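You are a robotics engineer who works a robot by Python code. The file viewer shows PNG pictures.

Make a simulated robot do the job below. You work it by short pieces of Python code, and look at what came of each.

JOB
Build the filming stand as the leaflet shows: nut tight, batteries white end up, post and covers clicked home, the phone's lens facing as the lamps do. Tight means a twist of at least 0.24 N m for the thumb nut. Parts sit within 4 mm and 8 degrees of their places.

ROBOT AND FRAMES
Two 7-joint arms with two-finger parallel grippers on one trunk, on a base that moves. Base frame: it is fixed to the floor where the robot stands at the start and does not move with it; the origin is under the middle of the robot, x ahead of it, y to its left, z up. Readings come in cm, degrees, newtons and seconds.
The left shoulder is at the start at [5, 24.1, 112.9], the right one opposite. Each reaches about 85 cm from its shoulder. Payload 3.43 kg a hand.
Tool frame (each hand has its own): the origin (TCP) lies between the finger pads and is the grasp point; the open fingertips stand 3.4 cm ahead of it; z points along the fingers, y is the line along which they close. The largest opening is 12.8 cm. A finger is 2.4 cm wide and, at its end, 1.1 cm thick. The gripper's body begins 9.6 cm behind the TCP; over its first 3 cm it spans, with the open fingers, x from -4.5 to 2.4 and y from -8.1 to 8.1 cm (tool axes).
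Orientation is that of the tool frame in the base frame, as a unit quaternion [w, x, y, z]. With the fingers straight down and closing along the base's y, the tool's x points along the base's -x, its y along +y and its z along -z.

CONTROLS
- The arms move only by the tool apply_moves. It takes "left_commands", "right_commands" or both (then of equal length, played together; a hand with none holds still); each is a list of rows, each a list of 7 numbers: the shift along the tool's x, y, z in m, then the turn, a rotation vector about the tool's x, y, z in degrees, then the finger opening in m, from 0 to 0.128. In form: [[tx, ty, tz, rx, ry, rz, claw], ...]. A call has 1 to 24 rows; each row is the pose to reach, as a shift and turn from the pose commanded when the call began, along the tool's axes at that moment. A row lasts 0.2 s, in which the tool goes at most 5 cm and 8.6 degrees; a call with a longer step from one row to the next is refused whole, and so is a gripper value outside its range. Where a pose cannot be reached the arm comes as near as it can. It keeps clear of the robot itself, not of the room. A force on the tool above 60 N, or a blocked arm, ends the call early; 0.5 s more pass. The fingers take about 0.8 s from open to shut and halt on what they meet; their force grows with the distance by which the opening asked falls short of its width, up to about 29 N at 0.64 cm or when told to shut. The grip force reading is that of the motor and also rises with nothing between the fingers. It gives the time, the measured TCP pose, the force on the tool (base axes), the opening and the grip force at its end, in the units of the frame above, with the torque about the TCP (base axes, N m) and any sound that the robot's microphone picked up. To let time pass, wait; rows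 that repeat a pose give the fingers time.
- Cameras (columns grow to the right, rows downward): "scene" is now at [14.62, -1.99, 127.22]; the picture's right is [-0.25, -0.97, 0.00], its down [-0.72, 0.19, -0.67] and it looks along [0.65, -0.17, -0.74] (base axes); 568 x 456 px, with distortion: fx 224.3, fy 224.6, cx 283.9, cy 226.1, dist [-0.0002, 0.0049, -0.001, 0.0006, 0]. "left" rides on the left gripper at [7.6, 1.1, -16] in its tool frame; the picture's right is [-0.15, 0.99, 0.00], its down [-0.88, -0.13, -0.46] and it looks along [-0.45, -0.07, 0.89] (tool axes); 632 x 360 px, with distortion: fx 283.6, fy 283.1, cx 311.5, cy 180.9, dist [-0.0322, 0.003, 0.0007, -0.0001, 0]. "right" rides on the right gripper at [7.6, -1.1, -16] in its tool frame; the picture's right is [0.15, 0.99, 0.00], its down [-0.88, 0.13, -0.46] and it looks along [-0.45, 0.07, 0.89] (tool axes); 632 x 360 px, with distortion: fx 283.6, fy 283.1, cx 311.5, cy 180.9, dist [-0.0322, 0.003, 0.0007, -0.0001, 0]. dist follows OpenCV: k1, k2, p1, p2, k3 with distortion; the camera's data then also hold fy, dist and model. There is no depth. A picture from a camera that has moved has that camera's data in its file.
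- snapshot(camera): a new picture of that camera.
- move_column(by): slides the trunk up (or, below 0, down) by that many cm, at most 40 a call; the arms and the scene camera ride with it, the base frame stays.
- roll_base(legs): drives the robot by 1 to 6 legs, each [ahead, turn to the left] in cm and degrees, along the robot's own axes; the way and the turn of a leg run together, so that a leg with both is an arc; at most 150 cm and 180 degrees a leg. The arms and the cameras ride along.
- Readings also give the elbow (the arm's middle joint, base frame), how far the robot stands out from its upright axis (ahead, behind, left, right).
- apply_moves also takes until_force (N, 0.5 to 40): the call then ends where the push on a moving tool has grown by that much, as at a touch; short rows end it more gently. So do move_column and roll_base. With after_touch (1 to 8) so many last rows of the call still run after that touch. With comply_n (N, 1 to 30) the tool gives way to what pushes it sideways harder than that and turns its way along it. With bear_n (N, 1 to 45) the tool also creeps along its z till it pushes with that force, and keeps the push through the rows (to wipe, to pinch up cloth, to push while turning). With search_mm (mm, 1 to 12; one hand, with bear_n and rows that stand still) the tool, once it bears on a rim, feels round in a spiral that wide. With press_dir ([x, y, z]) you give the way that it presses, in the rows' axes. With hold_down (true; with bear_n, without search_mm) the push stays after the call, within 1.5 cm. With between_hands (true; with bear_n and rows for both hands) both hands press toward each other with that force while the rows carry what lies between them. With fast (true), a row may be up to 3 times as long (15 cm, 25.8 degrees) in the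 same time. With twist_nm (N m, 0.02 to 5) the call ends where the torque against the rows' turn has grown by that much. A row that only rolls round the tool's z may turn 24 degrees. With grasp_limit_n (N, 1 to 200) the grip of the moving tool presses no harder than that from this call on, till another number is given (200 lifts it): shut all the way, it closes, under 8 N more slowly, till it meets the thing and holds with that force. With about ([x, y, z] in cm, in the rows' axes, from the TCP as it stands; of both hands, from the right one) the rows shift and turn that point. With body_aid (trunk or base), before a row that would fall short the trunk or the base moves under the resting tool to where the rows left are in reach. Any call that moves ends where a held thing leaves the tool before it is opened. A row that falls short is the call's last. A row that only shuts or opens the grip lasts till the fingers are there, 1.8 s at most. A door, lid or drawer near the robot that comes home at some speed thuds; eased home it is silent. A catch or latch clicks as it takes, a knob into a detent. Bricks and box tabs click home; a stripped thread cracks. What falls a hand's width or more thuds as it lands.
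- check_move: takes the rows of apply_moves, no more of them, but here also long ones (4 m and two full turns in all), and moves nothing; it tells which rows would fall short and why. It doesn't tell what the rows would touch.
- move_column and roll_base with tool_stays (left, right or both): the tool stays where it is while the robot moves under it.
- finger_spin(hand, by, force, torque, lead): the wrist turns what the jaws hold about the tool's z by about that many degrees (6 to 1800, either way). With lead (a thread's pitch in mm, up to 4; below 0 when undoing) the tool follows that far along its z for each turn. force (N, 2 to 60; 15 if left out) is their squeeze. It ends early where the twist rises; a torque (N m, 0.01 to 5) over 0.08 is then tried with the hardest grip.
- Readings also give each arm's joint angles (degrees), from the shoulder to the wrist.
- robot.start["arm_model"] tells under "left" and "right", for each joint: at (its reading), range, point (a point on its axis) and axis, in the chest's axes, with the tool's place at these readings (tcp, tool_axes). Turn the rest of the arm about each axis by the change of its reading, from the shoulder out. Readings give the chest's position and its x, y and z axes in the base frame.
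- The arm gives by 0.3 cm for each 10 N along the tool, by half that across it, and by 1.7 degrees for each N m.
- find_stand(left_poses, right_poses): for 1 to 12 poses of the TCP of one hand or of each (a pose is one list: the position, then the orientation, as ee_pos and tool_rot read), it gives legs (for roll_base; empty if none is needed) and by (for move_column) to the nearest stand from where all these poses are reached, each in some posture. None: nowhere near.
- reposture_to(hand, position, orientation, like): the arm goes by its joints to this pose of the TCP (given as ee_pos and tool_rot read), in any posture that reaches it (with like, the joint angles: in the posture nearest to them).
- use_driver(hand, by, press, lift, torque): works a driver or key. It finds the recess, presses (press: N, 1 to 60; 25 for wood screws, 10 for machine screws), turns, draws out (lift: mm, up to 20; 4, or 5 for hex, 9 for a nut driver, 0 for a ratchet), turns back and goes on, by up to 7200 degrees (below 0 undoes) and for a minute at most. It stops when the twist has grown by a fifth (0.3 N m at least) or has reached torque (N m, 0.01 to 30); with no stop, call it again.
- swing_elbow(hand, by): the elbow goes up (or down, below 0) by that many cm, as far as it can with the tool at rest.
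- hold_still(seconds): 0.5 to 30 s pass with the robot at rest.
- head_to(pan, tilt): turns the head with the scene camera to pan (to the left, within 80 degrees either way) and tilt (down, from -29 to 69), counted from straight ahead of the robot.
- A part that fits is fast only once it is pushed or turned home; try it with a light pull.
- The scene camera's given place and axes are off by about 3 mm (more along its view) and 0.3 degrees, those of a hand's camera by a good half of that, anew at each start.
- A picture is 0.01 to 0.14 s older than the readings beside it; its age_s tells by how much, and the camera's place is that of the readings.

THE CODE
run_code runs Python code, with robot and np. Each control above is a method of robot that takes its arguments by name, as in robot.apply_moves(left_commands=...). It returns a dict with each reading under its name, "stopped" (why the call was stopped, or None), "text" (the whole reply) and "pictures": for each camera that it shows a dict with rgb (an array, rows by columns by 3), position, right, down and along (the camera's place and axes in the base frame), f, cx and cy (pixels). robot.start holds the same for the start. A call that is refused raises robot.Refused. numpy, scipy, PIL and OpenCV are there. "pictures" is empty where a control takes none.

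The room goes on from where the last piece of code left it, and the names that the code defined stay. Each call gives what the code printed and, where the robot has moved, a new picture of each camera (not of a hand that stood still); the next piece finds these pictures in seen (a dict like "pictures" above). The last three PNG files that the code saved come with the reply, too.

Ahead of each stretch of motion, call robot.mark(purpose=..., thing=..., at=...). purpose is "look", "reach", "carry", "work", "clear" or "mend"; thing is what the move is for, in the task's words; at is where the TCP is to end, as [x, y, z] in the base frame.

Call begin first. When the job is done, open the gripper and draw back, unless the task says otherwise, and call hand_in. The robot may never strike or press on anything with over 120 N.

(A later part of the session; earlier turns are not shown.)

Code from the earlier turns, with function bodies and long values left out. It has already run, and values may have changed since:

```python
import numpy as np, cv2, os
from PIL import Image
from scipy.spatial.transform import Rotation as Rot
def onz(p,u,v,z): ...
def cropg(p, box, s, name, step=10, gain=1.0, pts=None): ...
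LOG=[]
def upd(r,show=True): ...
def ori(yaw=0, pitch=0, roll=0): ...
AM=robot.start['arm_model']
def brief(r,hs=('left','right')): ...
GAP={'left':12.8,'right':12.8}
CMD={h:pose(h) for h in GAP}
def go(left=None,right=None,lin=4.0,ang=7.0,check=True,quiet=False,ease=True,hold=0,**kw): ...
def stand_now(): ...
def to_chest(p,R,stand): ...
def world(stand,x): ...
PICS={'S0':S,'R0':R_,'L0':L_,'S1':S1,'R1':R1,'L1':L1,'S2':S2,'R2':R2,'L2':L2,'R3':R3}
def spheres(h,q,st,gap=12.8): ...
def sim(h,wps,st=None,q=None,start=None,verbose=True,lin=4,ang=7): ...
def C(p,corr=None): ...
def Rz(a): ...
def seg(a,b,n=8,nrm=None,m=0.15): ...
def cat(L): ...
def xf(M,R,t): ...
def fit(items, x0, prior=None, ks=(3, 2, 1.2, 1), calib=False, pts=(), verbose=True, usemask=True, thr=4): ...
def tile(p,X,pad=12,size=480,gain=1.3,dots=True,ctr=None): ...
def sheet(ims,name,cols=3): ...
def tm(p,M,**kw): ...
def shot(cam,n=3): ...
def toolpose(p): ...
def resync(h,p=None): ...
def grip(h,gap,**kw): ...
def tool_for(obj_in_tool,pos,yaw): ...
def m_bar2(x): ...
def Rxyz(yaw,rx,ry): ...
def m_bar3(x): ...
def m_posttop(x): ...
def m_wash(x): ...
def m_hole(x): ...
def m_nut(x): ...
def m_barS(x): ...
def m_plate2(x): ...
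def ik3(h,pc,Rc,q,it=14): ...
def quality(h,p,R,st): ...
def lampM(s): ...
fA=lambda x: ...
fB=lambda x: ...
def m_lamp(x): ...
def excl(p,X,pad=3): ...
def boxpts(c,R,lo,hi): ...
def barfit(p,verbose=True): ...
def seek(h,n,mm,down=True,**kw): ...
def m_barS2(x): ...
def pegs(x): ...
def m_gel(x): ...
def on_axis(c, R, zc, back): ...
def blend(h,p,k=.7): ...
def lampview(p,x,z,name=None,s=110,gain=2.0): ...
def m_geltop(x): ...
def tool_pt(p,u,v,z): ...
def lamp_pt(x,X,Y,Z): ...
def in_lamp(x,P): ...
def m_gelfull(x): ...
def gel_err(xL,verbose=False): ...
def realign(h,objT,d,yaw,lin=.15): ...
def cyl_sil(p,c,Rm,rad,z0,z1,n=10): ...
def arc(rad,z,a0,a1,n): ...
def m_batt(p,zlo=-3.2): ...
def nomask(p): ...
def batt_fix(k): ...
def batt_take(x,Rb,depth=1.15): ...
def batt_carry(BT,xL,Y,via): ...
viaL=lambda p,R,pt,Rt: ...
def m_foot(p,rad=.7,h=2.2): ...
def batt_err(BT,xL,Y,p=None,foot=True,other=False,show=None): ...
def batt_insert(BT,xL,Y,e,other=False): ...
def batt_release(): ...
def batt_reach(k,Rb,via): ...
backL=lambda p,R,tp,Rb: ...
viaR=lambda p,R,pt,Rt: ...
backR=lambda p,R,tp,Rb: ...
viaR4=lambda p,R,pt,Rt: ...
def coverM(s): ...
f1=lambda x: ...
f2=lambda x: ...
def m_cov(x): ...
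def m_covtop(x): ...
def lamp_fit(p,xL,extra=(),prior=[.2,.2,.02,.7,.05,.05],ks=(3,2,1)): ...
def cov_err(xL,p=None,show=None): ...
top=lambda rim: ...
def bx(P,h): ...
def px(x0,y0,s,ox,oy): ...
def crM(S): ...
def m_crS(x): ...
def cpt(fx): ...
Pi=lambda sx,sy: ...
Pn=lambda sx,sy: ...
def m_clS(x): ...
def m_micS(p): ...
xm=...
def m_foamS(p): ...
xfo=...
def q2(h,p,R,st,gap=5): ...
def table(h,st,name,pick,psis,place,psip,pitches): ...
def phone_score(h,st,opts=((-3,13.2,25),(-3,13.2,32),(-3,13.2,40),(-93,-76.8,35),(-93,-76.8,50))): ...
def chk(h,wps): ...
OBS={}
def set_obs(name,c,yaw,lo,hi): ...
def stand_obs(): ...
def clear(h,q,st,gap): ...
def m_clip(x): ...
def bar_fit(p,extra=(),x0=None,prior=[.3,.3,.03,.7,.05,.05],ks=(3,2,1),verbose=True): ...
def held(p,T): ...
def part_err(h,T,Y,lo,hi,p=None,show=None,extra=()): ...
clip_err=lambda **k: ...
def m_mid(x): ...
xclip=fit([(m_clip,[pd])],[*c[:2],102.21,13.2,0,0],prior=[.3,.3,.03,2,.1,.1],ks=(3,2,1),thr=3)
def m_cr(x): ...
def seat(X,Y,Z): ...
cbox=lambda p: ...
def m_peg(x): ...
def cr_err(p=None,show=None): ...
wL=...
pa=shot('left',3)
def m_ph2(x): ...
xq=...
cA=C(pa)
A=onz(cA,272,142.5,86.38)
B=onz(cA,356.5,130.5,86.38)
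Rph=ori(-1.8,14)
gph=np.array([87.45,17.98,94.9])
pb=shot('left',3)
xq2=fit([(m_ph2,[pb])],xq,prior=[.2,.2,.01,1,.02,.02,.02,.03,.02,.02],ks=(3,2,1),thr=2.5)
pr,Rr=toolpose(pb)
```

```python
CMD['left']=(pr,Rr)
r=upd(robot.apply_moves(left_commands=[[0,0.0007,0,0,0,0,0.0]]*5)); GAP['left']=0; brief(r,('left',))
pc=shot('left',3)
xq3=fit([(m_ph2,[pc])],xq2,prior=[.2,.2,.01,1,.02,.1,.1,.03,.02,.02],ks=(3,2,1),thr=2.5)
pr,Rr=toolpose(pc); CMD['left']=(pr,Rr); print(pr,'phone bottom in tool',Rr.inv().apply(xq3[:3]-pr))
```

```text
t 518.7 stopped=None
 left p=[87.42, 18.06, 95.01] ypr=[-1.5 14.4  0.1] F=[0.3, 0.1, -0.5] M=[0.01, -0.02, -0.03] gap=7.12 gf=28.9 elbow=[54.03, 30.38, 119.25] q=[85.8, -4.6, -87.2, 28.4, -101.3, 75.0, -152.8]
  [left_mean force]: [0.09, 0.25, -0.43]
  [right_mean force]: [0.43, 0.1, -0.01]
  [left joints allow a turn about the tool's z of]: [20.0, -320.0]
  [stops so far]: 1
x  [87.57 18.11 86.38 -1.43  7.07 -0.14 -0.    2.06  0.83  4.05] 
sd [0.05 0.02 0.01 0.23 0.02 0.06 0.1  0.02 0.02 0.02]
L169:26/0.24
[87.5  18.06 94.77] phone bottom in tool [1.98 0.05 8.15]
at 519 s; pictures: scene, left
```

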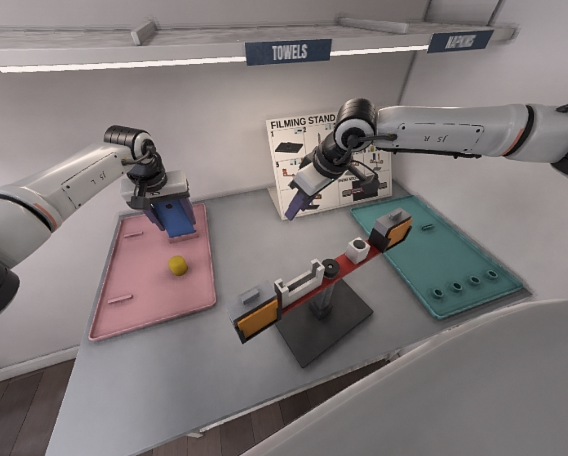

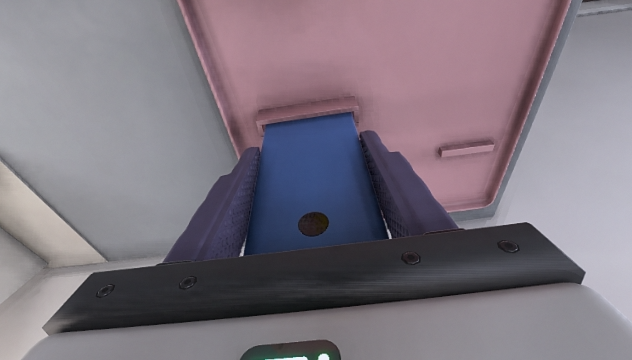

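```python
PH_T=(np.array([2.05,0.06,8.28]),Rr.inv()*Rot.from_euler('z',-1.5,degrees=True)); print(Rr.inv().apply([0,0,-1])*8.55)
OBS.pop('phone',None); set_obs('holder',[87.55,18,0],-1.7,[-.9,-4.1,86],[.9,4.1,88.4])
wL=[(pr+[0,0,2.9],Rr,7.1),(pr+[-3,1,4.2],Rr,7.1),(np.array([74,30,102.]),ori(5,14),7.1),(np.array([64,40,103.]),ori(13,14),7.1)]
qL,lastL=sim('left',wL)
mic0=np.array([92.19,20.24,86.38])
p,R=CMD['right']
for psi,pt in ((30,38),(30,42),(35,42),(30,46),(40,42),(25,42)):
    Rm=ori(psi,pt); gm=on_axis(mic0,Rm,86.38+5.6,1.7); prem=gm-Rm.apply([0,0,4.5])
    print(psi,pt)
    q,last=sim('right',[(np.array([81,4,99.]),ori(psi,(25+pt)/2+4),3.8),(prem,Rm,3.8),(gm,Rm,3.8)])
```

```text
[ 2.09 -0.01  8.29]
left rows 11 err 0.00 margin 19 (j2) q [  92.   62.  -84.  115.  -98.   90. -119.] elbow [ 37.  60. 122.] 
    {'shelf': (2.4, 'row', 2, 'part', 4), 'mic': (1.9, 'row', 0, 'part', 14), 'foam': (6.8, 'row', 3, 'part', 11), 'holder': (5.2, 'row', 0, 'part', 11)}
30 38
right rows 12 err 0.01 margin 17 (j2) q [  82.   -6.  -97.   37. -105.   45. -154.] elbow [ 58.  -8. 117.] 
    {'shelf': (8.8, 'row', 8, 'part', 4), 'back': (8.5, 'row', 11, 'part', 11), 'leaflet': (11.5, 'row', 1, 'part', 11), 'lampL': (6.6, 'row', 11, 'part', 0), 'lampR': (3.1, 'row', 0, 'part', 10), 'bar': (6.3, 'row', 11, 'part', 0), 'mic': (-0.3, 'row', 11, 'part', 11), 'foam': (8.2, 'row', 7, 'part', 14), 'clip': (6.0, 'row', 1, 'part', 10), 'cradleS': (3.8, 'row', 11, 'part', 0), 'holder': (2.8, 'row', 11, 'part', 14)}
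30 42
right rows 12 err 0.01 margin 21 (j2) q [  82.   -2.  -99.   44. -112.   41. -146.] elbow [ 58. -10. 117.] 
    {'shelf': (10.3, 'row', 7, 'part', 4), 'back': (8.5, 'row', 11, 'part', 11), 'leaflet': (11.5, 'row', 1, 'part', 11), 'lampL': (8.1, 'row', 11, 'part', 0), 'lampR': (3.1, 'row', 0, 'part', 10), 'bar': (6.1, 'row', 11, 'part', 0), 'mic': (-0.3, 'row', 11, 'part', 11), 'foam': (8.1, 'row', 7, 'part', 14), 'clip': (5.2, 'row', 11, 'part', 0), 'cradleS': (4.1, 'row', 11, 'part', 0), 'holder': (2.9, 'row', 11, 'part', 14)}
35 42
right rows 12 err 0.01 margin 16 (j7) q [  82.   -1.  -98.   44. -107.   39. -156.] elbow [ 58. -11. 117.] 
    {'shelf': (9.8, 'row', 7, 'part', 4), 'back': (8.3, 'row', 11, 'part', 11), 'leaflet': (11.5, 'row', 1, 'part', 11), 'lampL': (8.5, 'row', 11, 'part', 0), 'lampR': (3.1, 'row', 0, 'part', 10), 'bar': (5.9, 'row', 11, 'part', 0), 'mic': (-0.3, 'row', 11, 'part', 11), 'foam': (8.1, 'row', 7, 'part', 14), 'clip': (4.9, 'row', 11, 'part', 0), 'cradleS': (4.1, 'row', 11, 'part', 0), 'holder': (2.7, 'row', 11, 'part', 14)}
30 46
right rows 12 err 0.00 margin 24 (j2) q [  81.    1. -100.   50. -120.   37. -137.] elbow [ 58. -12. 116.] 
    {'shelf': (10.8, 'row', 0, 'part', 4), 'back': (8.5, 'row', 11, 'part', 11), 'leaflet': (11.5, 'row', 1, 'part', 11), 'lampL': (8.9, 'row', 11, 'part', 1), 'lampR': (3.0, 'row', 0, 'part', 10), 'bar': (5.7, 'row', 11, 'part', 0), 'mic': (-0.3, 'row', 11, 'part', 11), 'foam': (8.0, 'row', 7, 'part', 14), 'clip': (4.4, 'row', 11, 'part', 0), 'cradleS': (4.3, 'row', 11, 'part', 0), 'holder': (2.9, 'row', 11, 'part', 14)}
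40 42
right rows 12 err 0.01 margin 5 (j7) q [  81.   -0.  -96.   42. -100.   38. -167.] elbow [ 58. -11. 116.] 
    {'shelf': (9.3, 'row', 7, 'part', 4), 'back': (8.2, 'row', 11, 'part', 11), 'lampL': (8.7, 'row', 11, 'part', 0), 'lampR': (3.1, 'row', 0, 'part', 10), 'bar': (5.6, 'row', 11, 'part', 0), 'mic': (-0.3, 'row', 11, 'part', 11), 'foam': (8.1, 'row', 7, 'part', 14), 'clip': (4.5, 'row', 11, 'part', 0), 'cradleS': (4.1, 'row', 11, 'part', 0), 'holder': (2.6, 'row', 11, 'part', 14)}
25 42
right rows 12 err 0.01 margin 19 (j2) q [  82.   -4. -100.   44. -116.   43. -137.] elbow [ 58.  -9. 117.] 
    {'shelf': (10.7, 'row', 8, 'part', 4), 'back': (8.7, 'row', 11, 'part', 11), 'leaflet': (11.5, 'row', 1, 'part', 11), 'lampL': (7.3, 'row', 11, 'part', 0), 'lampR': (3.0, 'row', 0, 'part', 10), 'bar': (6.2, 'row', 11, 'part', 0), 'mic': (-0.2, 'row', 11, 'part', 11), 'foam': (8.1, 'row', 7, 'part', 14), 'clip': (5.7, 'row', 11, 'part', 0), 'cradleS': (3.9, 'row', 11, 'part', 0), 'holder': (3.0, 'row', 11, 'part', 14)}
at 519 s; pictures: none, as the robot has not moved
```

```python
wait=np.array([64,40,103.])
robot.mark(purpose='carry',thing='blue phone out of its holder and aside, to free the microphone',at=[float(v) for v in wait])
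r=go(left=[(pr+[0,0,2.8],Rr,0)],lin=.8,check=False,until_force=8)
assert not r['stopped']
Rm=ori(28,40); gm=on_axis(mic0,Rm,86.38+5.6,1.7); prem=gm-Rm.apply([0,0,5.0])
wL=[(np.array([85,21,98.1]),Rr,0),(np.array([80,28,99.]),ori(3,14),0),(np.array([72,36,101.5]),ori(9,14),0),(wait,ori(13,14),0)]
wR=[(np.array([80,1,99.5]),ori(28,35),3.8),(prem,Rm,3.8)]
sim('left',[(a,b,7.1) for a,b,c in wL]); sim('right',wR)
robot.mark(purpose='reach',thing='microphone (the other hand holds the phone aside)',at=[float(v) for v in gm])
r=go(left=wL,right=wR,hold=3,lin=3.0)
pa=shot('right',3); pl1=shot('left',3)
xm1=fit([(m_micS(pa),[pa])],xm,prior=[.5,.5,.02,.1,.03,.03,.1,.1],ks=(5,3,2,1),thr=3)
sheet([tm(pa,m_micS(pa)(xm1),size=700,gain=1.3)],'c2.png')
```

```text
t 520.3 stopped=None
 left p=[87.45, 18.07, 97.92] ypr=[-1.5 14.4  0.1] F=[-0.2, -0.5, -2.2] M=[0.03, 0.01, 0.01] gap=7.12 gf=29.1 elbow=[54.38, 30.46, 120.75] q=[88.4, -4.6, -86.5, 28.4, -100.4, 77.5, -153.3]
  [left joints allow a turn about the tool's z of]: [20.0, -320.0]
  [stops so far]: 1
left rows 10 err 0.01 margin 25 (j6) q [  92.   62.  -84.  115.  -98.   90. -119.] elbow [ 37.  60. 122.] 
    {'shelf': (3.1, 'row', 1, 'part', 4), 'mic': (3.7, 'row', 0, 'part', 14), 'foam': (6.0, 'row', 3, 'part', 11), 'holder': (5.9, 'row', 0, 'part', 11)}
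right rows 11 err 0.00 margin 25 (j7) q [  88.    5.  -99.   60. -114.   49. -135.] elbow [ 59. -14. 120.] 
    {'shelf': (9.6, 'row', 8, 'part', 4), 'back': (11.4, 'row', 10, 'part', 11), 'leaflet': (11.4, 'row', 1, 'part', 11), 'lampL': (11.8, 'row', 10, 'part', 1), 'lampR': (3.1, 'row', 0, 'part', 10), 'bar': (6.8, 'row', 0, 'part', 10), 'mic': (1.5, 'row', 10, 'part', 11), 'foam': (8.6, 'row', 7, 'part', 14), 'clip': (5.9, 'row', 1, 'part', 10), 'cradleS': (8.3, 'row', 10, 'part', 18), 'holder': (5.6, 'row', 10, 'part', 14)}
t 524.0 stopped=None
 left p=[64.01, 40.09, 103.18] ypr=[12.7 13.9  0.1] F=[0.0, -0.2, -2.2] M=[-0.02, 0.0, 0.03] gap=7.12 gf=28.6 elbow=[37.15, 59.55, 122.03] q=[92.5, 61.6, -83.2, 114.9, -97.3, 90.8, -119.7]
 right p=[88.4, 18.36, 97.37] ypr=[27.5 39.5  0.3] F=[0.1, 0.3, 0.3] M=[0.04, -0.01, 0.02] gap=3.83 gf=0.1 elbow=[58.42, -13.56, 120.1] q=[88.3, 4.3, -98.9, 59.3, -113.2, 49.4, -135.9]
  [left_mean force]: [0.07, 0.27, -1.51]
  [right_mean force]: [-0.07, 0.04, 0.12]
  [left joints allow a turn about the tool's z of]: [50.0, -290.0]
  [right joints allow a turn about the tool's z of]: [330.0, -40.0]
  [stops so far]: 1
x  [92.22 20.34 86.38  7.31  1.    0.96  4.92  1.04] 
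sd [0.04 0.02 0.02 0.03 0.01 0.01 0.03 0.03]
R170:51/0.28
at 524 s; pictures: scene, right, left, c2.png
```

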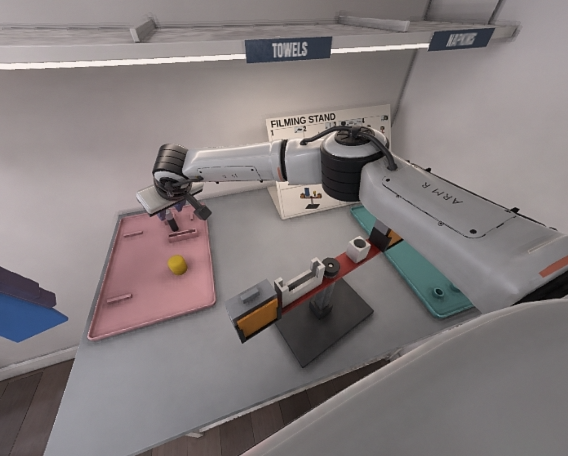

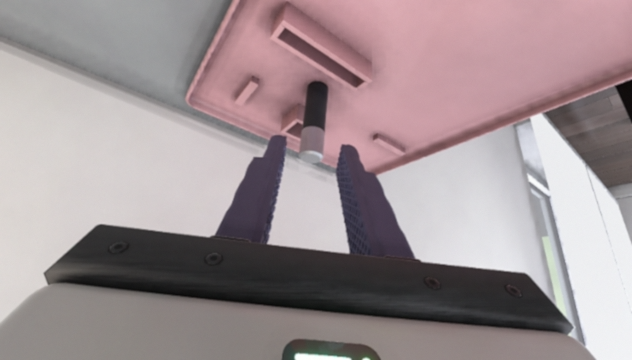

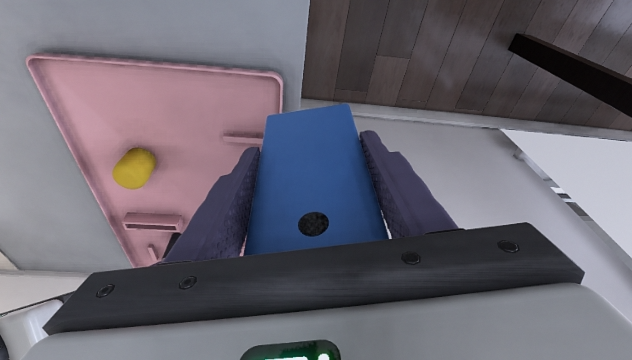

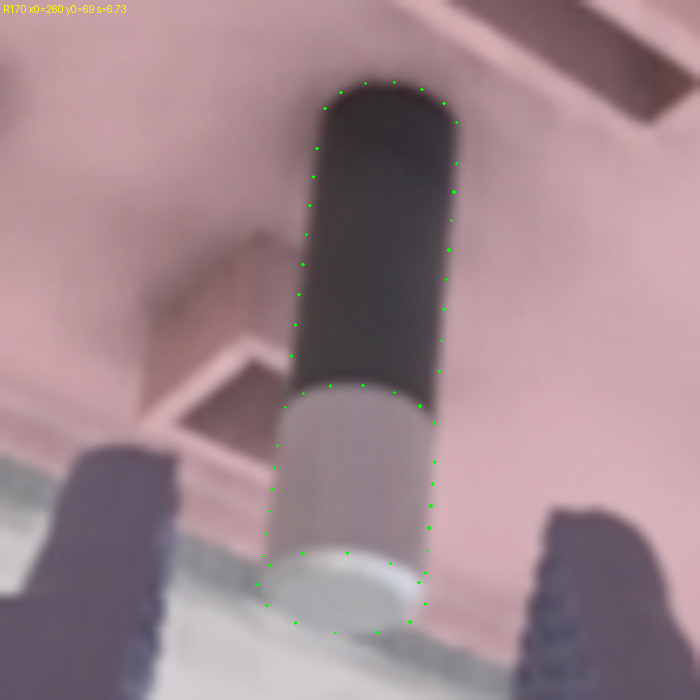

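```python
resync('right',pa); mic0=xm1[:3].copy()
gm=on_axis(mic0,Rm,86.38+5.6,1.7)
r=go(right=[(gm,Rm,3.0)],lin=1.5,check=False,hold=2,until_force=6)
pb=shot('right',3)
xm2=fit([(m_micS(pb),[pb])],xm1,prior=[.3,.3,.02,.05,.02,.02,.05,.05],ks=(3,2,1),thr=3)
pr,Rr=toolpose(pb); print('mic axis at grip height in tool',Rr.inv().apply(xm2[:3]+[0,0,5.6]-pr))
sheet([tm(pb,m_micS(pb)(xm2),size=700,gain=1.3)],'c2.png')
```

```text
t 526.6 stopped=None
 right p=[91.12, 19.82, 93.15] ypr=[27.8 39.8  0. ] F=[0.1, 0.0, 0.1] M=[-0.02, -0.01, -0.03] gap=3.03 gf=0.0 elbow=[57.7, -9.14, 116.81] q=[82.6, -4.7, -98.4, 40.3, -109.9, 43.8, -146.5]
  [left_mean force]: [-0.16, 0.23, -1.69]
  [right_mean force]: [0.52, 0.09, -0.27]
  [right joints allow a turn about the tool's z of]: [340.0, -20.0]
  [stops so far]: 1
x  [92.14 20.55 86.39  7.34  1.    0.97  4.95  1.02] 
sd [0.03 0.02 0.02 0.02 0.01 0.01 0.02 0.02]
R172:47/0.37
mic axis at grip height in tool [-0.15  0.07  1.79]
at 527 s; pictures: scene, right, c2.png
```

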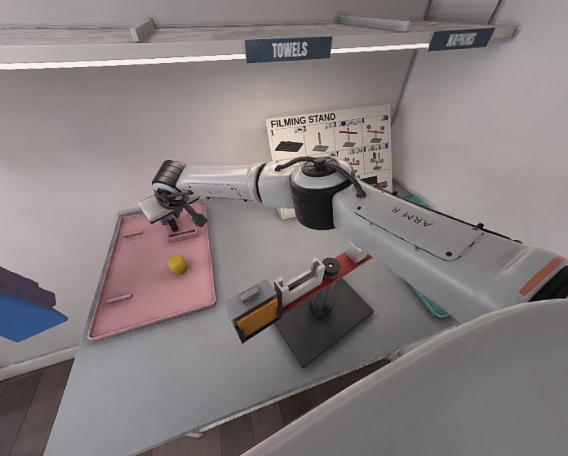

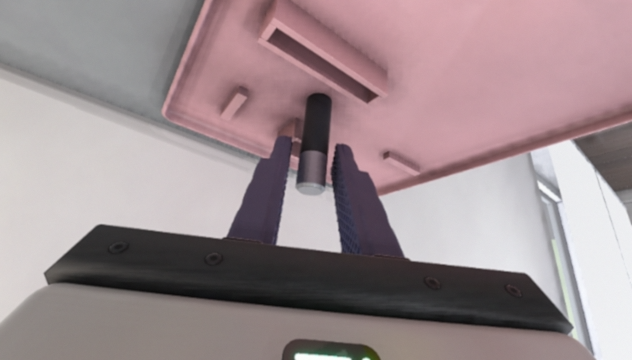

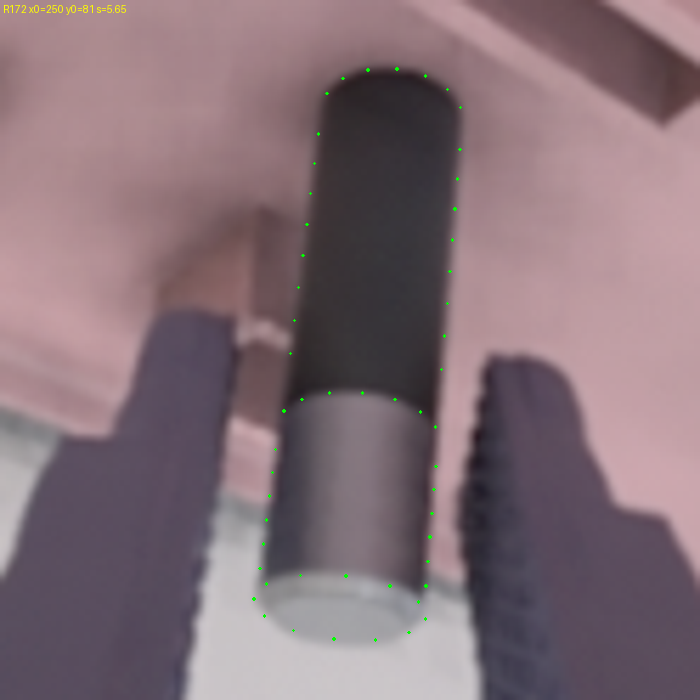

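```python
r=grip('right',0.0)
pc=shot('right',3)
MS=[7.33,1.0,.97,4.94,1.0]
def m_mic(p):
    def f(x): # bottom x,y,z, rx, ry
        Rm_=Rxyz(0,x[3],x[4]); c=np.array(x[:3]); H,rh,rb,zh,rt=MS
        M1,a,b=cyl_sil(p,c+Rm_@[0,0,H],Rm_,rh,zh+.3,H-.3,6); M2,a2,b2=cyl_sil(p,c,Rm_,rb,.3,zh-.8,8)
        return xf(cat([M1,M2,arc(rh,zh,a-b+.3,a+b-.3,7),arc(rb,0.02,a2-b2+.3,a2+b2-.3,7),arc(rt,H,a-b+.3,a+b-.3,5),arc(rt-.05,H+.08,a+b+.4,a+2*np.pi-b-.4,5)]),Rm_,c)
    return f
xm3=fit([(m_mic(pc),[pc])],[*xm2[:3],0,0],prior=[.3,.3,.02,.5,.5],ks=(3,2,1),thr=3)
pr,Rr=toolpose(pc); CMD['right']=(pr,Rr)
tb=Rr.inv().apply(xm3[:3]-pr); print('mic bottom in tool',tb, 'before',toolpose(pb)[1].inv().apply(xm2[:3]-toolpose(pb)[0]))
sheet([tm(pc,m_mic(pc)(xm3),size=700,gain=1.3)],'c2.png')
MIC_T=(tb,Rr.inv()*Rot.from_euler('z',28,degrees=True))   # yaw of the mic = yaw of the hand
OBS.pop('mic',None)
for psi in (103,90,75):
    hm,Rh=tool_for(MIC_T,np.r_[xclip[:2],102.21+3.58+.9],psi); print(psi,hm)
    w=[(pr+[-.6,-.3,3.0],Rr,2),(np.array([82,6,101.]),ori(35,40),2),(np.array([71,-10,108.]),ori(60,40),2),(hm+[5,-1,2],ori(psi-8,40),2),(hm,Rh,2)]
    q,last=sim('right',w); q,last=sim('right',[(hm-[0,0,2.9],Rh,2)],q=q,start=last)
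```

```text
t 527.5 stopped=None
 right p=[91.17, 19.71, 93.19] ypr=[27.5 40.2  0.5] F=[-0.5, 0.8, 0.7] M=[0.06, -0.03, 0.0] gap=1.84 gf=29.5 elbow=[57.69, -9.21, 116.76] q=[82.7, -4.1, -98.4, 41.1, -110.2, 43.4, -145.9]
  [left_mean force]: [-0.11, 0.3, -1.67]
  [right_mean force]: [-0.33, -0.05, 0.04]
  [right joints allow a turn about the tool's z of]: [340.0, -20.0]
  [stops so far]: 1
x  [92.06 20.49 86.38  0.21 -0.12] 
sd [0.03 0.02 0.02 0.3  0.31]
R173:28/0.20
mic bottom in tool [3.54 0.   6.02] before [3.44 0.08 6.09]
103 [ 55.33 -17.5  113.57]
right rows 20 err 13.08 margin 1 (j7) q [  50.   52.    3.  133.  -58.  114. -171.] elbow [ 46. -39. 110.] 
    {'shelf': (8.4, 'row', 3, 'part', 4), 'wall': (8.6, 'row', 12, 'part', 0), 'back': (9.6, 'row', 0, 'part', 11), 'lampL': (8.7, 'row', 0, 'part', 0), 'lampR': (3.8, 'row', 10, 'part', 10), 'bar': (7.2, 'row', 13, 'part', 14), 'foam': (10.1, 'row', 4, 'part', 14), 'clip': (6.6, 'row', 0, 'part', 0), 'cradleS': (5.3, 'row', 0, 'part', 0), 'holder': (4.8, 'row', 0, 'part', 14)}
right rows 1 err 13.65 margin 1 (j6) q [  46.   52.    1.  136.  -62.  114. -171.] elbow [ 45. -39. 109.] 
    {'lampL': (8.8, 'row', 0, 'part', 14), 'lampR': (8.0, 'row', 0, 'part', 0), 'bar': (6.5, 'row', 0, 'part', 11), 'clip': (7.2, 'row', 0, 'part', 11), 'cradleS': (4.0, 'row', 0, 'part', 11)}
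90 [ 55.07 -17.54 113.57]
right rows 19 err 9.80 margin 1 (j7) q [  44.   54.    9.  134.  -63.  114. -171.] elbow [ 44. -40. 109.] 
    {'shelf': (8.4, 'row', 3, 'part', 4), 'wall': (8.4, 'row', 12, 'part', 0), 'back': (9.7, 'row', 0, 'part', 11), 'lampL': (8.7, 'row', 0, 'part', 0), 'lampR': (3.8, 'row', 11, 'part', 10), 'bar': (7.5, 'row', 0, 'part', 0), 'foam': (10.1, 'row', 4, 'part', 14), 'clip': (6.6, 'row', 0, 'part', 0), 'cradleS': (5.3, 'row', 0, 'part', 0), 'holder': (4.8, 'row', 0, 'part', 14)}
right rows 1 err 10.53 margin 1 (j6) q [  40.   53.    8.  137.  -67.  114. -171.] elbow [ 43. -40. 108.] 
    {'lampL': (10.1, 'row', 0, 'part', 14), 'lampR': (8.3, 'row', 0, 'part', 12), 'bar': (5.9, 'row', 0, 'part', 11), 'clip': (5.4, 'row', 0, 'part', 11), 'cradleS': (4.3, 'row', 0, 'part', 14)}
75 [ 54.77 -17.51 113.57]
right rows 19 err 8.30 margin 1 (j7) q [  36.   54.   17.  136.  -68.  114. -171.] elbow [ 42. -40. 108.] 
    {'shelf': (8.4, 'row', 3, 'part', 4), 'wall': (8.6, 'row', 12, 'part', 0), 'back': (9.6, 'row', 0, 'part', 11), 'lampL': (8.7, 'row', 0, 'part', 0), 'lampR': (3.8, 'row', 11, 'part', 10), 'bar': (7.5, 'row', 0, 'part', 0), 'foam': (10.1, 'row', 4, 'part', 14), 'clip': (6.2, 'row', 18, 'part', 11), 'cradleS': (5.3, 'row', 0, 'part', 0), 'holder': (4.7, 'row', 0, 'part', 14)}
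right rows 1 err 6.92 margin 1 (j6) q [  31.   53.   17.  139.  -72.  114. -171.] elbow [ 41. -40. 107.] 
    {'lampL': (11.9, 'row', 0, 'part', 14), 'lampR': (6.1, 'row', 0, 'part', 12), 'bar': (5.2, 'row', 0, 'part', 11), 'clip': (3.8, 'row', 0, 'part', 11), 'cradleS': (4.6, 'row', 0, 'part', 14)}
at 527 s; pictures: scene, right, c2.png
```

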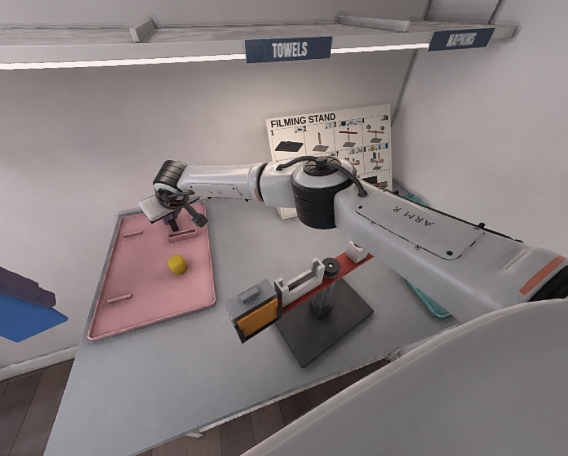

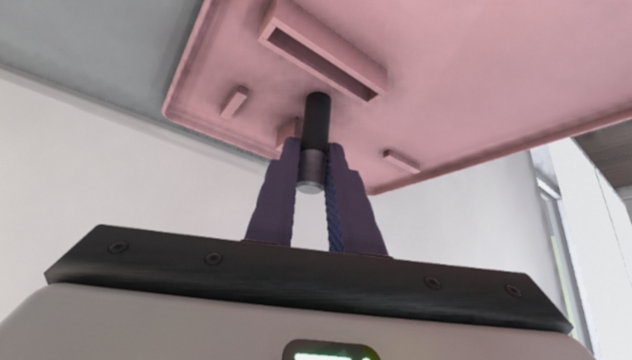

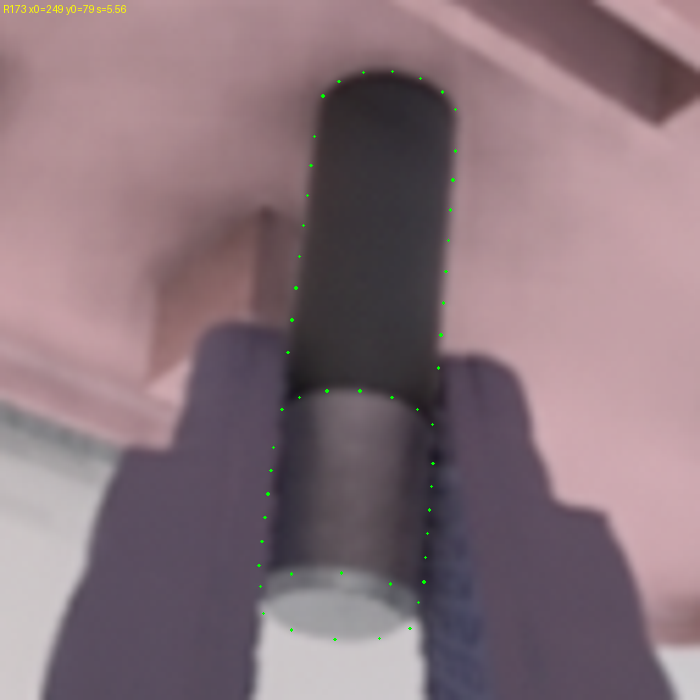

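```python
def q3(h,p,R,st,gap=3,q7=-120):
    pc_,Rc=to_chest(p,R,st); best=(-99,None,None)
    for q3s in ([-95,-110,-125,-140],[-80,-65,-50]):
        q=np.array([100,45,-95,95,-80,80,q7],float)
        for q3_ in q3s:
            q[2]=q3_; q1,ok,pts=ik3(h,pc_,Rc,q,it=18)
            if not ok: continue
            q=q1; qq=q.copy()
            m=np.minimum(qq-AM[h]['rng'][:,0],AM[h]['rng'][:,1]-qq); m[3]=min(144-qq[3],qq[3]-18)
            X,r=spheres(h,qq,st,gap); hc=(np.linalg.norm(X-world(st,[9,0,12]),axis=1)-r-13).min()
            s=min(m.min(),3*hc+6)
            if s>best[0]: best=(round(s),qq.round(0),(round(hc),int(m.argmin())+1))
    return best
s0=stand_now()
for back in (0,10,15,20):
    st=(s0[0]-back*np.cos(np.radians(5)),s0[1]-back*np.sin(np.radians(5)),s0[2],s0[3]); print('back',back)
    for psi in (-90,-60,-30,-10,10,25):
        hm,Rh=tool_for(MIC_T,np.r_[xclip[:2],102.21+3.58+.9],psi)
        print('  ',psi,q3('right',hm,Rh,st),q3('right',hm-[0,0,2.9],Rh,st)[0])
```

```text
back 0
   -90 (11, array([ 143.,   26., -125.,  121.,  -60.,  104.,  -12.]), (9, 6)) 13
   -60 (6, array([ 154.,   29., -125.,  138.,  -68.,   93.,  -31.]), (3, 4)) 4
   -30 (-8, array([132.,  53., -95., 152., -83., 108., -51.]), (3, 4)) -11
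   -10 (-14, array([ 94.,  65., -50., 158., -89., 115., -80.]), (6, 4)) -17
   10 (-14, array([  93.,   92.,  -50.,  158.,  -85.,   88., -117.]), (12, 4)) -17
   25 (-9, array([ 137.,  102.,  -95.,  153.,  -80.,   83., -144.]), (14, 4)) -12
back 10
   -90 (7, array([ 132.,   23., -125.,  100.,  -70.,  108.,  -25.]), (17, 6)) 9
   -60 (18, array([ 140.,   29., -125.,  119.,  -81.,   97.,  -42.]), (11, 6)) 19
   -30 (9, array([ 132.,   50., -110.,  135.,  -98.,   98.,  -66.]), (9, 4)) 7
   -10 (3, array([ 121.,   65.,  -95.,  141., -104.,   94.,  -91.]), (11, 4)) 0
   10 (2, array([  79.,   76.,  -50.,  142., -103.,   90., -122.]), (16, 4)) 0
   25 (6, array([  77.,   85.,  -50.,  138.,  -93.,   75., -145.]), (20, 4)) 4
back 15
   -90 (7, array([ 128.,   19., -125.,   87.,  -74.,  108.,  -33.]), (19, 6)) 8
   -60 (18, array([ 135.,   27., -125.,  109.,  -85.,   97.,  -48.]), (15, 6)) 19
   -30 (18, array([ 141.,   43., -125.,  126.,  -98.,   85.,  -70.]), (13, 4)) 16
   -10 (12, array([ 103.,   61.,  -80.,  132., -112.,   97.,  -98.]), (14, 4)) 10
   10 (12, array([ 117.,   73.,  -95.,  132., -103.,   77., -123.]), (18, 4)) 10
   25 (16, array([ 116.,   79.,  -95.,  128.,  -94.,   68., -147.]), (22, 4)) 14
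back 20
   -90 (7, array([ 130.,    8., -140.,   73.,  -66.,   99.,  -45.]), (15, 3)) 8
   -60 (19, array([ 131.,   24., -125.,   97.,  -88.,   96.,  -55.]), (19, 6)) 21
   -30 (22, array([ 124.,   44., -110.,  115., -106.,   93.,  -77.]), (17, 6)) 23
   -10 (22, array([ 126.,   56., -110.,  122., -108.,   81.,  -98.]), (18, 4)) 21
   10 (22, array([ 113.,   67.,  -95.,  122., -105.,   74., -126.]), (22, 4)) 20
   25 (23, array([ 126.,   71., -110.,  118.,  -93.,   61., -149.]), (25, 7)) 24
at 527 s; pictures: none, as the robot has not moved
```

```python
for psi in (-70,-77,-85,-95):
    hm,Rh=tool_for(MIC_T,np.r_[xclip[:2],102.21+3.58+.9],psi); print(psi,hm,q3('right',hm,Rh,s0,q7=-30),q3('right',hm-[0,0,2.9],Rh,s0,q7=-30))
    w=[(pr+[-.6,-.3,3.2],Rr,2),(np.array([83,10,100.]),ori(15,40),2),(np.array([72,-3,107.]),ori(-25,40),2),(hm+[6,1.5,1],ori(psi+12,40),2),(hm,Rh,2)]
    q,last=sim('right',w); q,last=sim('right',[(hm-[0,0,2.9],Rh,2)],q=q,start=last)
    print(chk('right',[(a,b,0) for a,b,c in w]+[(hm-[0,0,2.9],Rh,0)]))
```

```text
-70 [ 54.59 -15.29 113.57] (12, array([ 150.,   27., -125.,  132.,  -65.,   97.,  -25.]), (5, 4)) (10, array([ 144.,   27., -125.,  134.,  -69.,   96.,  -20.]), (5, 4))
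right rows 20 err 0.02 margin 1 (j6) q [ 131.   35. -107.  132.  -71.  114.  -18.] elbow [ 49. -30. 138.] 
    {'shelf': (9.0, 'row', 2, 'part', 4), 'back': (9.7, 'row', 0, 'part', 11), 'lampL': (3.8, 'row', 10, 'part', 10), 'lampR': (3.4, 'row', 19, 'part', 11), 'bar': (6.2, 'row', 19, 'part', 11), 'foam': (9.8, 'row', 4, 'part', 14), 'clip': (4.6, 'row', 19, 'part', 11), 'cradleS': (5.3, 'row', 0, 'part', 0), 'holder': (4.9, 'row', 0, 'part', 14), 'head': (4.5, 'row', 19, 'part', 4)}
right rows 1 err 0.00 margin 4 (j6) q [ 128.   34. -109.  134.  -74.  111.  -14.] elbow [ 50. -30. 137.] 
    {'lampL': (6.2, 'row', 0, 'part', 10), 'lampR': (2.9, 'row', 0, 'part', 11), 'bar': (3.3, 'row', 0, 'part', 11), 'clip': (1.7, 'row', 0, 'part', 11), 'cradleS': (7.1, 'row', 0, 'part', 15), 'head': (4.9, 'row', 0, 'part', 4)}
every row is in reach
-77 [ 54.72 -15.25 113.57] (15, array([ 147.,   27., -125.,  128.,  -63.,  100.,  -20.]), (6, 6)) (14, array([ 142.,   27., -125.,  130.,  -67.,   98.,  -16.]), (6, 4))
right rows 21 err 0.01 margin 1 (j6) q [ 132.   34. -109.  128.  -68.  114.  -14.] elbow [ 49. -30. 139.] 
    {'shelf': (9.0, 'row', 2, 'part', 4), 'back': (9.7, 'row', 0, 'part', 11), 'lampL': (3.7, 'row', 10, 'part', 10), 'lampR': (3.6, 'row', 20, 'part', 14), 'bar': (6.2, 'row', 20, 'part', 11), 'foam': (9.8, 'row', 4, 'part', 14), 'clip': (4.6, 'row', 20, 'part', 11), 'cradleS': (5.3, 'row', 0, 'part', 0), 'holder': (4.9, 'row', 0, 'part', 14), 'head': (6.0, 'row', 20, 'part', 4)}
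right rows 1 err 0.00 margin 4 (j6) q [ 129.   33. -112.  130.  -71.  111.  -11.] elbow [ 50. -29. 137.] 
    {'lampL': (6.1, 'row', 0, 'part', 10), 'lampR': (3.1, 'row', 0, 'part', 14), 'bar': (3.3, 'row', 0, 'part', 11), 'clip': (1.7, 'row', 0, 'part', 11), 'cradleS': (7.2, 'row', 0, 'part', 12), 'head': (6.4, 'row', 0, 'part', 4)}
every row is in reach
-85 [ 54.88 -15.22 113.57] (13, array([ 144.,   26., -125.,  124.,  -61.,  102.,  -15.]), (8, 6)) (14, array([ 139.,   26., -125.,  126.,  -64.,  101.,  -11.]), (8, 6))
right rows 22 err 0.02 margin 1 (j6) q [ 132.   32. -112.  124.  -65.  114.  -10.] elbow [ 50. -29. 139.] 
    {'shelf': (9.0, 'row', 2, 'part', 4), 'back': (9.7, 'row', 0, 'part', 11), 'lampL': (3.7, 'row', 10, 'part', 10), 'lampR': (3.4, 'row', 21, 'part', 14), 'bar': (6.2, 'row', 21, 'part', 11), 'foam': (9.8, 'row', 4, 'part', 14), 'clip': (4.6, 'row', 21, 'part', 11), 'cradleS': (5.3, 'row', 0, 'part', 0), 'holder': (4.9, 'row', 0, 'part', 14), 'head': (8.0, 'row', 21, 'part', 4)}
right rows 1 err 0.00 margin 4 (j6) q [ 129.   32. -114.  126.  -68.  111.   -7.] elbow [ 51. -29. 138.] 
    {'lampL': (6.1, 'row', 0, 'part', 10), 'lampR': (2.9, 'row', 0, 'part', 14), 'bar': (3.3, 'row', 0, 'part', 11), 'clip': (1.7, 'row', 0, 'part', 11), 'cradleS': (7.1, 'row', 0, 'part', 12), 'head': (8.3, 'row', 0, 'part', 4)}
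every row is in reach
-95 [ 55.09 -15.21 113.57] (9, array([ 141.,   27., -125.,  119.,  -58.,  106.,   -9.]), (11, 6)) (11, array([ 136.,   27., -125.,  121.,  -61.,  104.,   -6.]), (11, 6))
right rows 24 err 0.03 margin 1 (j6) q [ 133.   31. -116.  119.  -62.  113.   -5.] elbow [ 50. -28. 139.] 
    {'shelf': (9.0, 'row', 2, 'part', 4), 'back': (9.7, 'row', 0, 'part', 11), 'lampL': (3.6, 'row', 10, 'part', 10), 'lampR': (3.2, 'row', 23, 'part', 14), 'bar': (6.2, 'row', 23, 'part', 11), 'foam': (9.7, 'row', 4, 'part', 14), 'clip': (4.6, 'row', 23, 'part', 11), 'cradleS': (5.3, 'row', 0, 'part', 0), 'holder': (4.9, 'row', 0, 'part', 14), 'head': (10.7, 'row', 23, 'part', 4)}
right rows 1 err 0.00 margin 5 (j6) q [ 130.   30. -118.  121.  -64.  110.   -3.] elbow [ 51. -28. 138.] 
    {'lampL': (6.7, 'row', 0, 'part', 10), 'lampR': (2.6, 'row', 0, 'part', 14), 'bar': (3.3, 'row', 0, 'part', 11), 'clip': (1.7, 'row', 0, 'part', 11), 'cradleS': (6.9, 'row', 0, 'part', 12), 'head': (11.0, 'row', 0, 'part', 4)}
every row is in reach
at 527 s; pictures: scene
```

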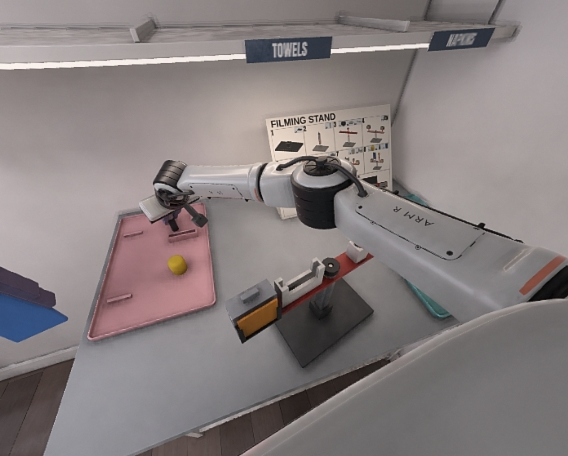

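```python
psi=-80
hm,Rh=tool_for(MIC_T,np.r_[xclip[:2],102.21+3.58+.9],psi)
w=[(pr+[-.6,-.3,3.2],Rr,0),(np.array([83,9,101.]),ori(15,40),0),(np.array([72,-5,110.]),ori(-25,40),0),(hm+[6,1.0,1],ori(psi+12,40),0),(hm,Rh,0)]
sim('right',[(a,b,2) for a,b,c in w])
robot.mark(purpose='carry',thing='microphone into the clip',at=[float(v) for v in hm-[0,0,2.9]])
r=go(right=w,hold=4,lin=3.5)
pd=shot('right',3); c,Rc=held(pd,MIC_T); print(c,Rc.as_euler('ZYX',degrees=True))
sheet([tm(pd,m_clip(xclip),size=700,gain=1.2,pad=30),tile(shot('scene'),[c],pad=30,size=700,dots=False,gain=1.3)],'c2.png')
```

```text
right rows 22 err 0.02 margin 1 (j6) q [ 132.   33. -110.  127.  -67.  114.  -12.] elbow [ 49. -29. 139.] 
    {'shelf': (8.7, 'row', 2, 'part', 4), 'back': (9.7, 'row', 0, 'part', 11), 'lampL': (5.7, 'row', 9, 'part', 10), 'lampR': (3.5, 'row', 21, 'part', 14), 'bar': (6.2, 'row', 21, 'part', 11), 'foam': (10.5, 'row', 4, 'part', 14), 'clip': (4.6, 'row', 21, 'part', 11), 'cradleS': (5.3, 'row', 0, 'part', 0), 'holder': (4.8, 'row', 0, 'part', 14), 'head': (6.7, 'row', 21, 'part', 4)}
t 533.3 stopped=None
 right p=[55.1, -15.36, 113.91] ypr=[-80.7  40.4   1. ] F=[-0.1, 0.5, 2.8] M=[0.02, -0.06, 0.02] gap=1.87 gf=29.1 elbow=[47.21, -28.09, 142.49] q=[141.5, 29.3, -120.3, 126.8, -65.0, 105.3, -16.3]
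  [left_mean force]: [-0.2, 0.13, -1.88]
  [right_mean force]: [0.36, 0.24, 2.4]
  [right joints allow a turn about the tool's z of]: [200.0, -160.0]
  [stops so far]: 1
[ 55.42 -16.6  107.14] [-79.64  -0.4    0.42]
at 533 s; pictures: scene, right, c2.png
```

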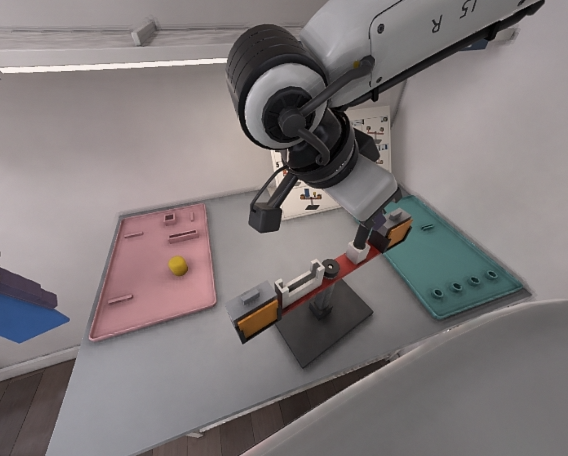

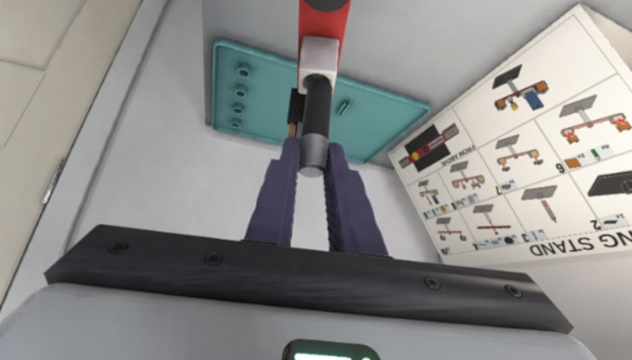

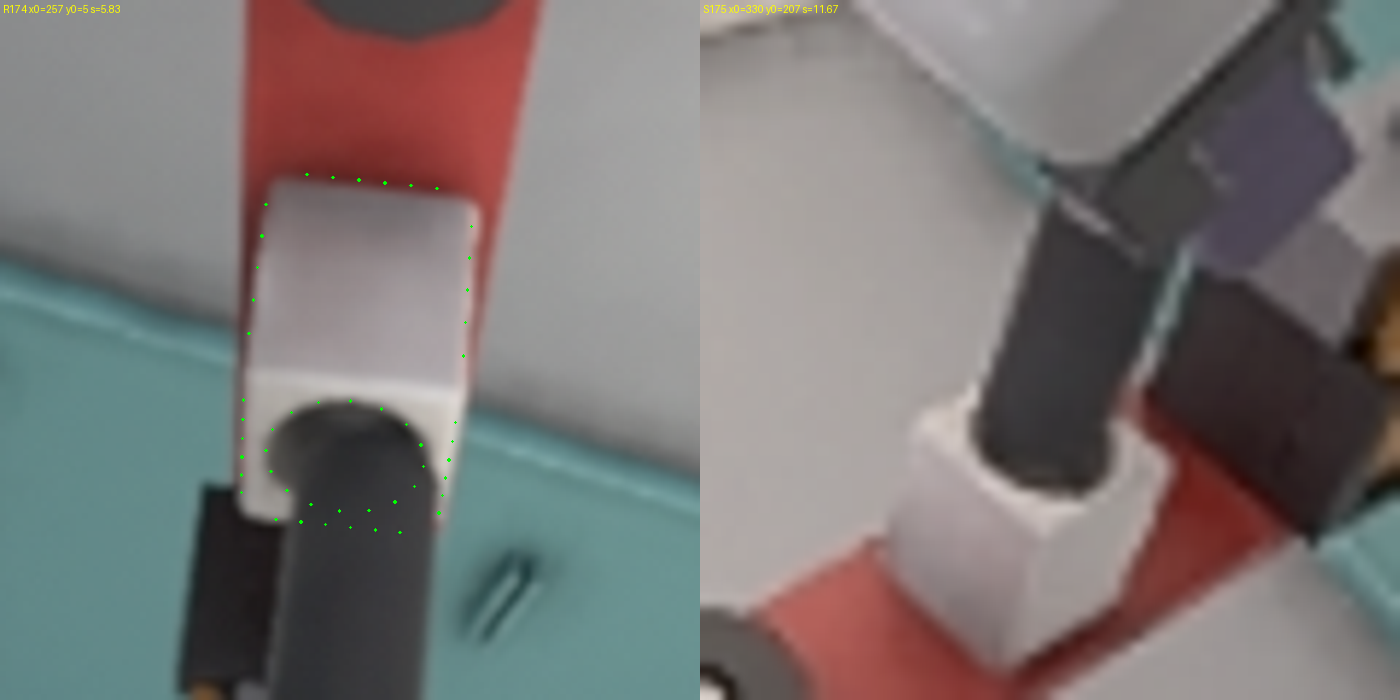

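```python
best=None
for dz in (-1.2,):
    xx=fit([(m_mic(pd),[pd])],[*(c+[0,0,dz]),0,0],prior=[.6,.6,.6,4,4],ks=(5,3,2,1),thr=3)
prd,Rrd=toolpose(pd); print('mic bottom in tool',Rrd.inv().apply(xx[:3]-prd),'was',MIC_T[0])
excl(pd,boxpts(xx[:3],Rot.identity(),(-1,-1,0),(1,1,7.4)),pad=1)
xk=fit([(m_clip,[pd])],xclip,prior=[.4,.4,.03,1,.1,.1],ks=(3,2,1),thr=3)
pd.pop('mask')
ps=shot('scene',3)
sheet([tm(pd,m_mic(pd)(xx),size=700,gain=1.5,pad=10),tm(pc,m_mic(pc)(xm3),size=700,gain=1.5,pad=10),tm(ps,cat([m_mic(ps)(xx),m_clip(xk)]),size=700,gain=1.3,pad=6)],'c2.png')
for r_ in LOG[-3:]: print(r_['t'],r_['right_ee_pos'],r_['right_contact_force'],r_['right_finger_gap'],r_['right_finger_force'],r_.get('heard'))
```

```text
x  [ 55.34 -16.37 105.88   1.66  -0.06] 
sd [0.03 0.07 0.05 0.6  0.39]
R174:32/0.49
mic bottom in tool [ 4.53 -0.05  6.83] was [3.54 0.   6.02]
x  [ 55.06 -16.46 102.25  12.55  -0.02  -0.  ] 
sd [0.01 0.03 0.03 0.67 0.1  0.1 ]
R174:26/0.45
527.5 [91.17, 19.71, 93.19] [-0.5, 0.8, 0.7] 1.84 29.5 None
530.7 [70.49, -7.13, 111.3] [-0.3, -1.1, 0.3] 1.87 28.6 None
533.3 [55.1, -15.36, 113.91] [-0.1, 0.5, 2.8] 1.87 29.1 None
at 533 s; pictures: none, as the robot has not moved
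```

```python
pl2=shot('left',3); pe=shot('right',3)
sheet([tm(pd,m_mic(pd)(xx),size=600,gain=1.5,pad=10),tm(pc,m_mic(pc)(xm3),size=600,gain=1.5,pad=10),tm(ps,cat([m_mic(ps)(xx),m_clip(xk)]),size=600,gain=1.3,pad=6)],'m1.png')
sheet([Image.fromarray(p['rgb']).crop((220,80,420,260)).resize((600,540),Image.BICUBIC) for p in (PICS['L169'],pl1,pl2)],'m2.png')
```

```text
at 533 s; pictures: m1.png, m2.png
```

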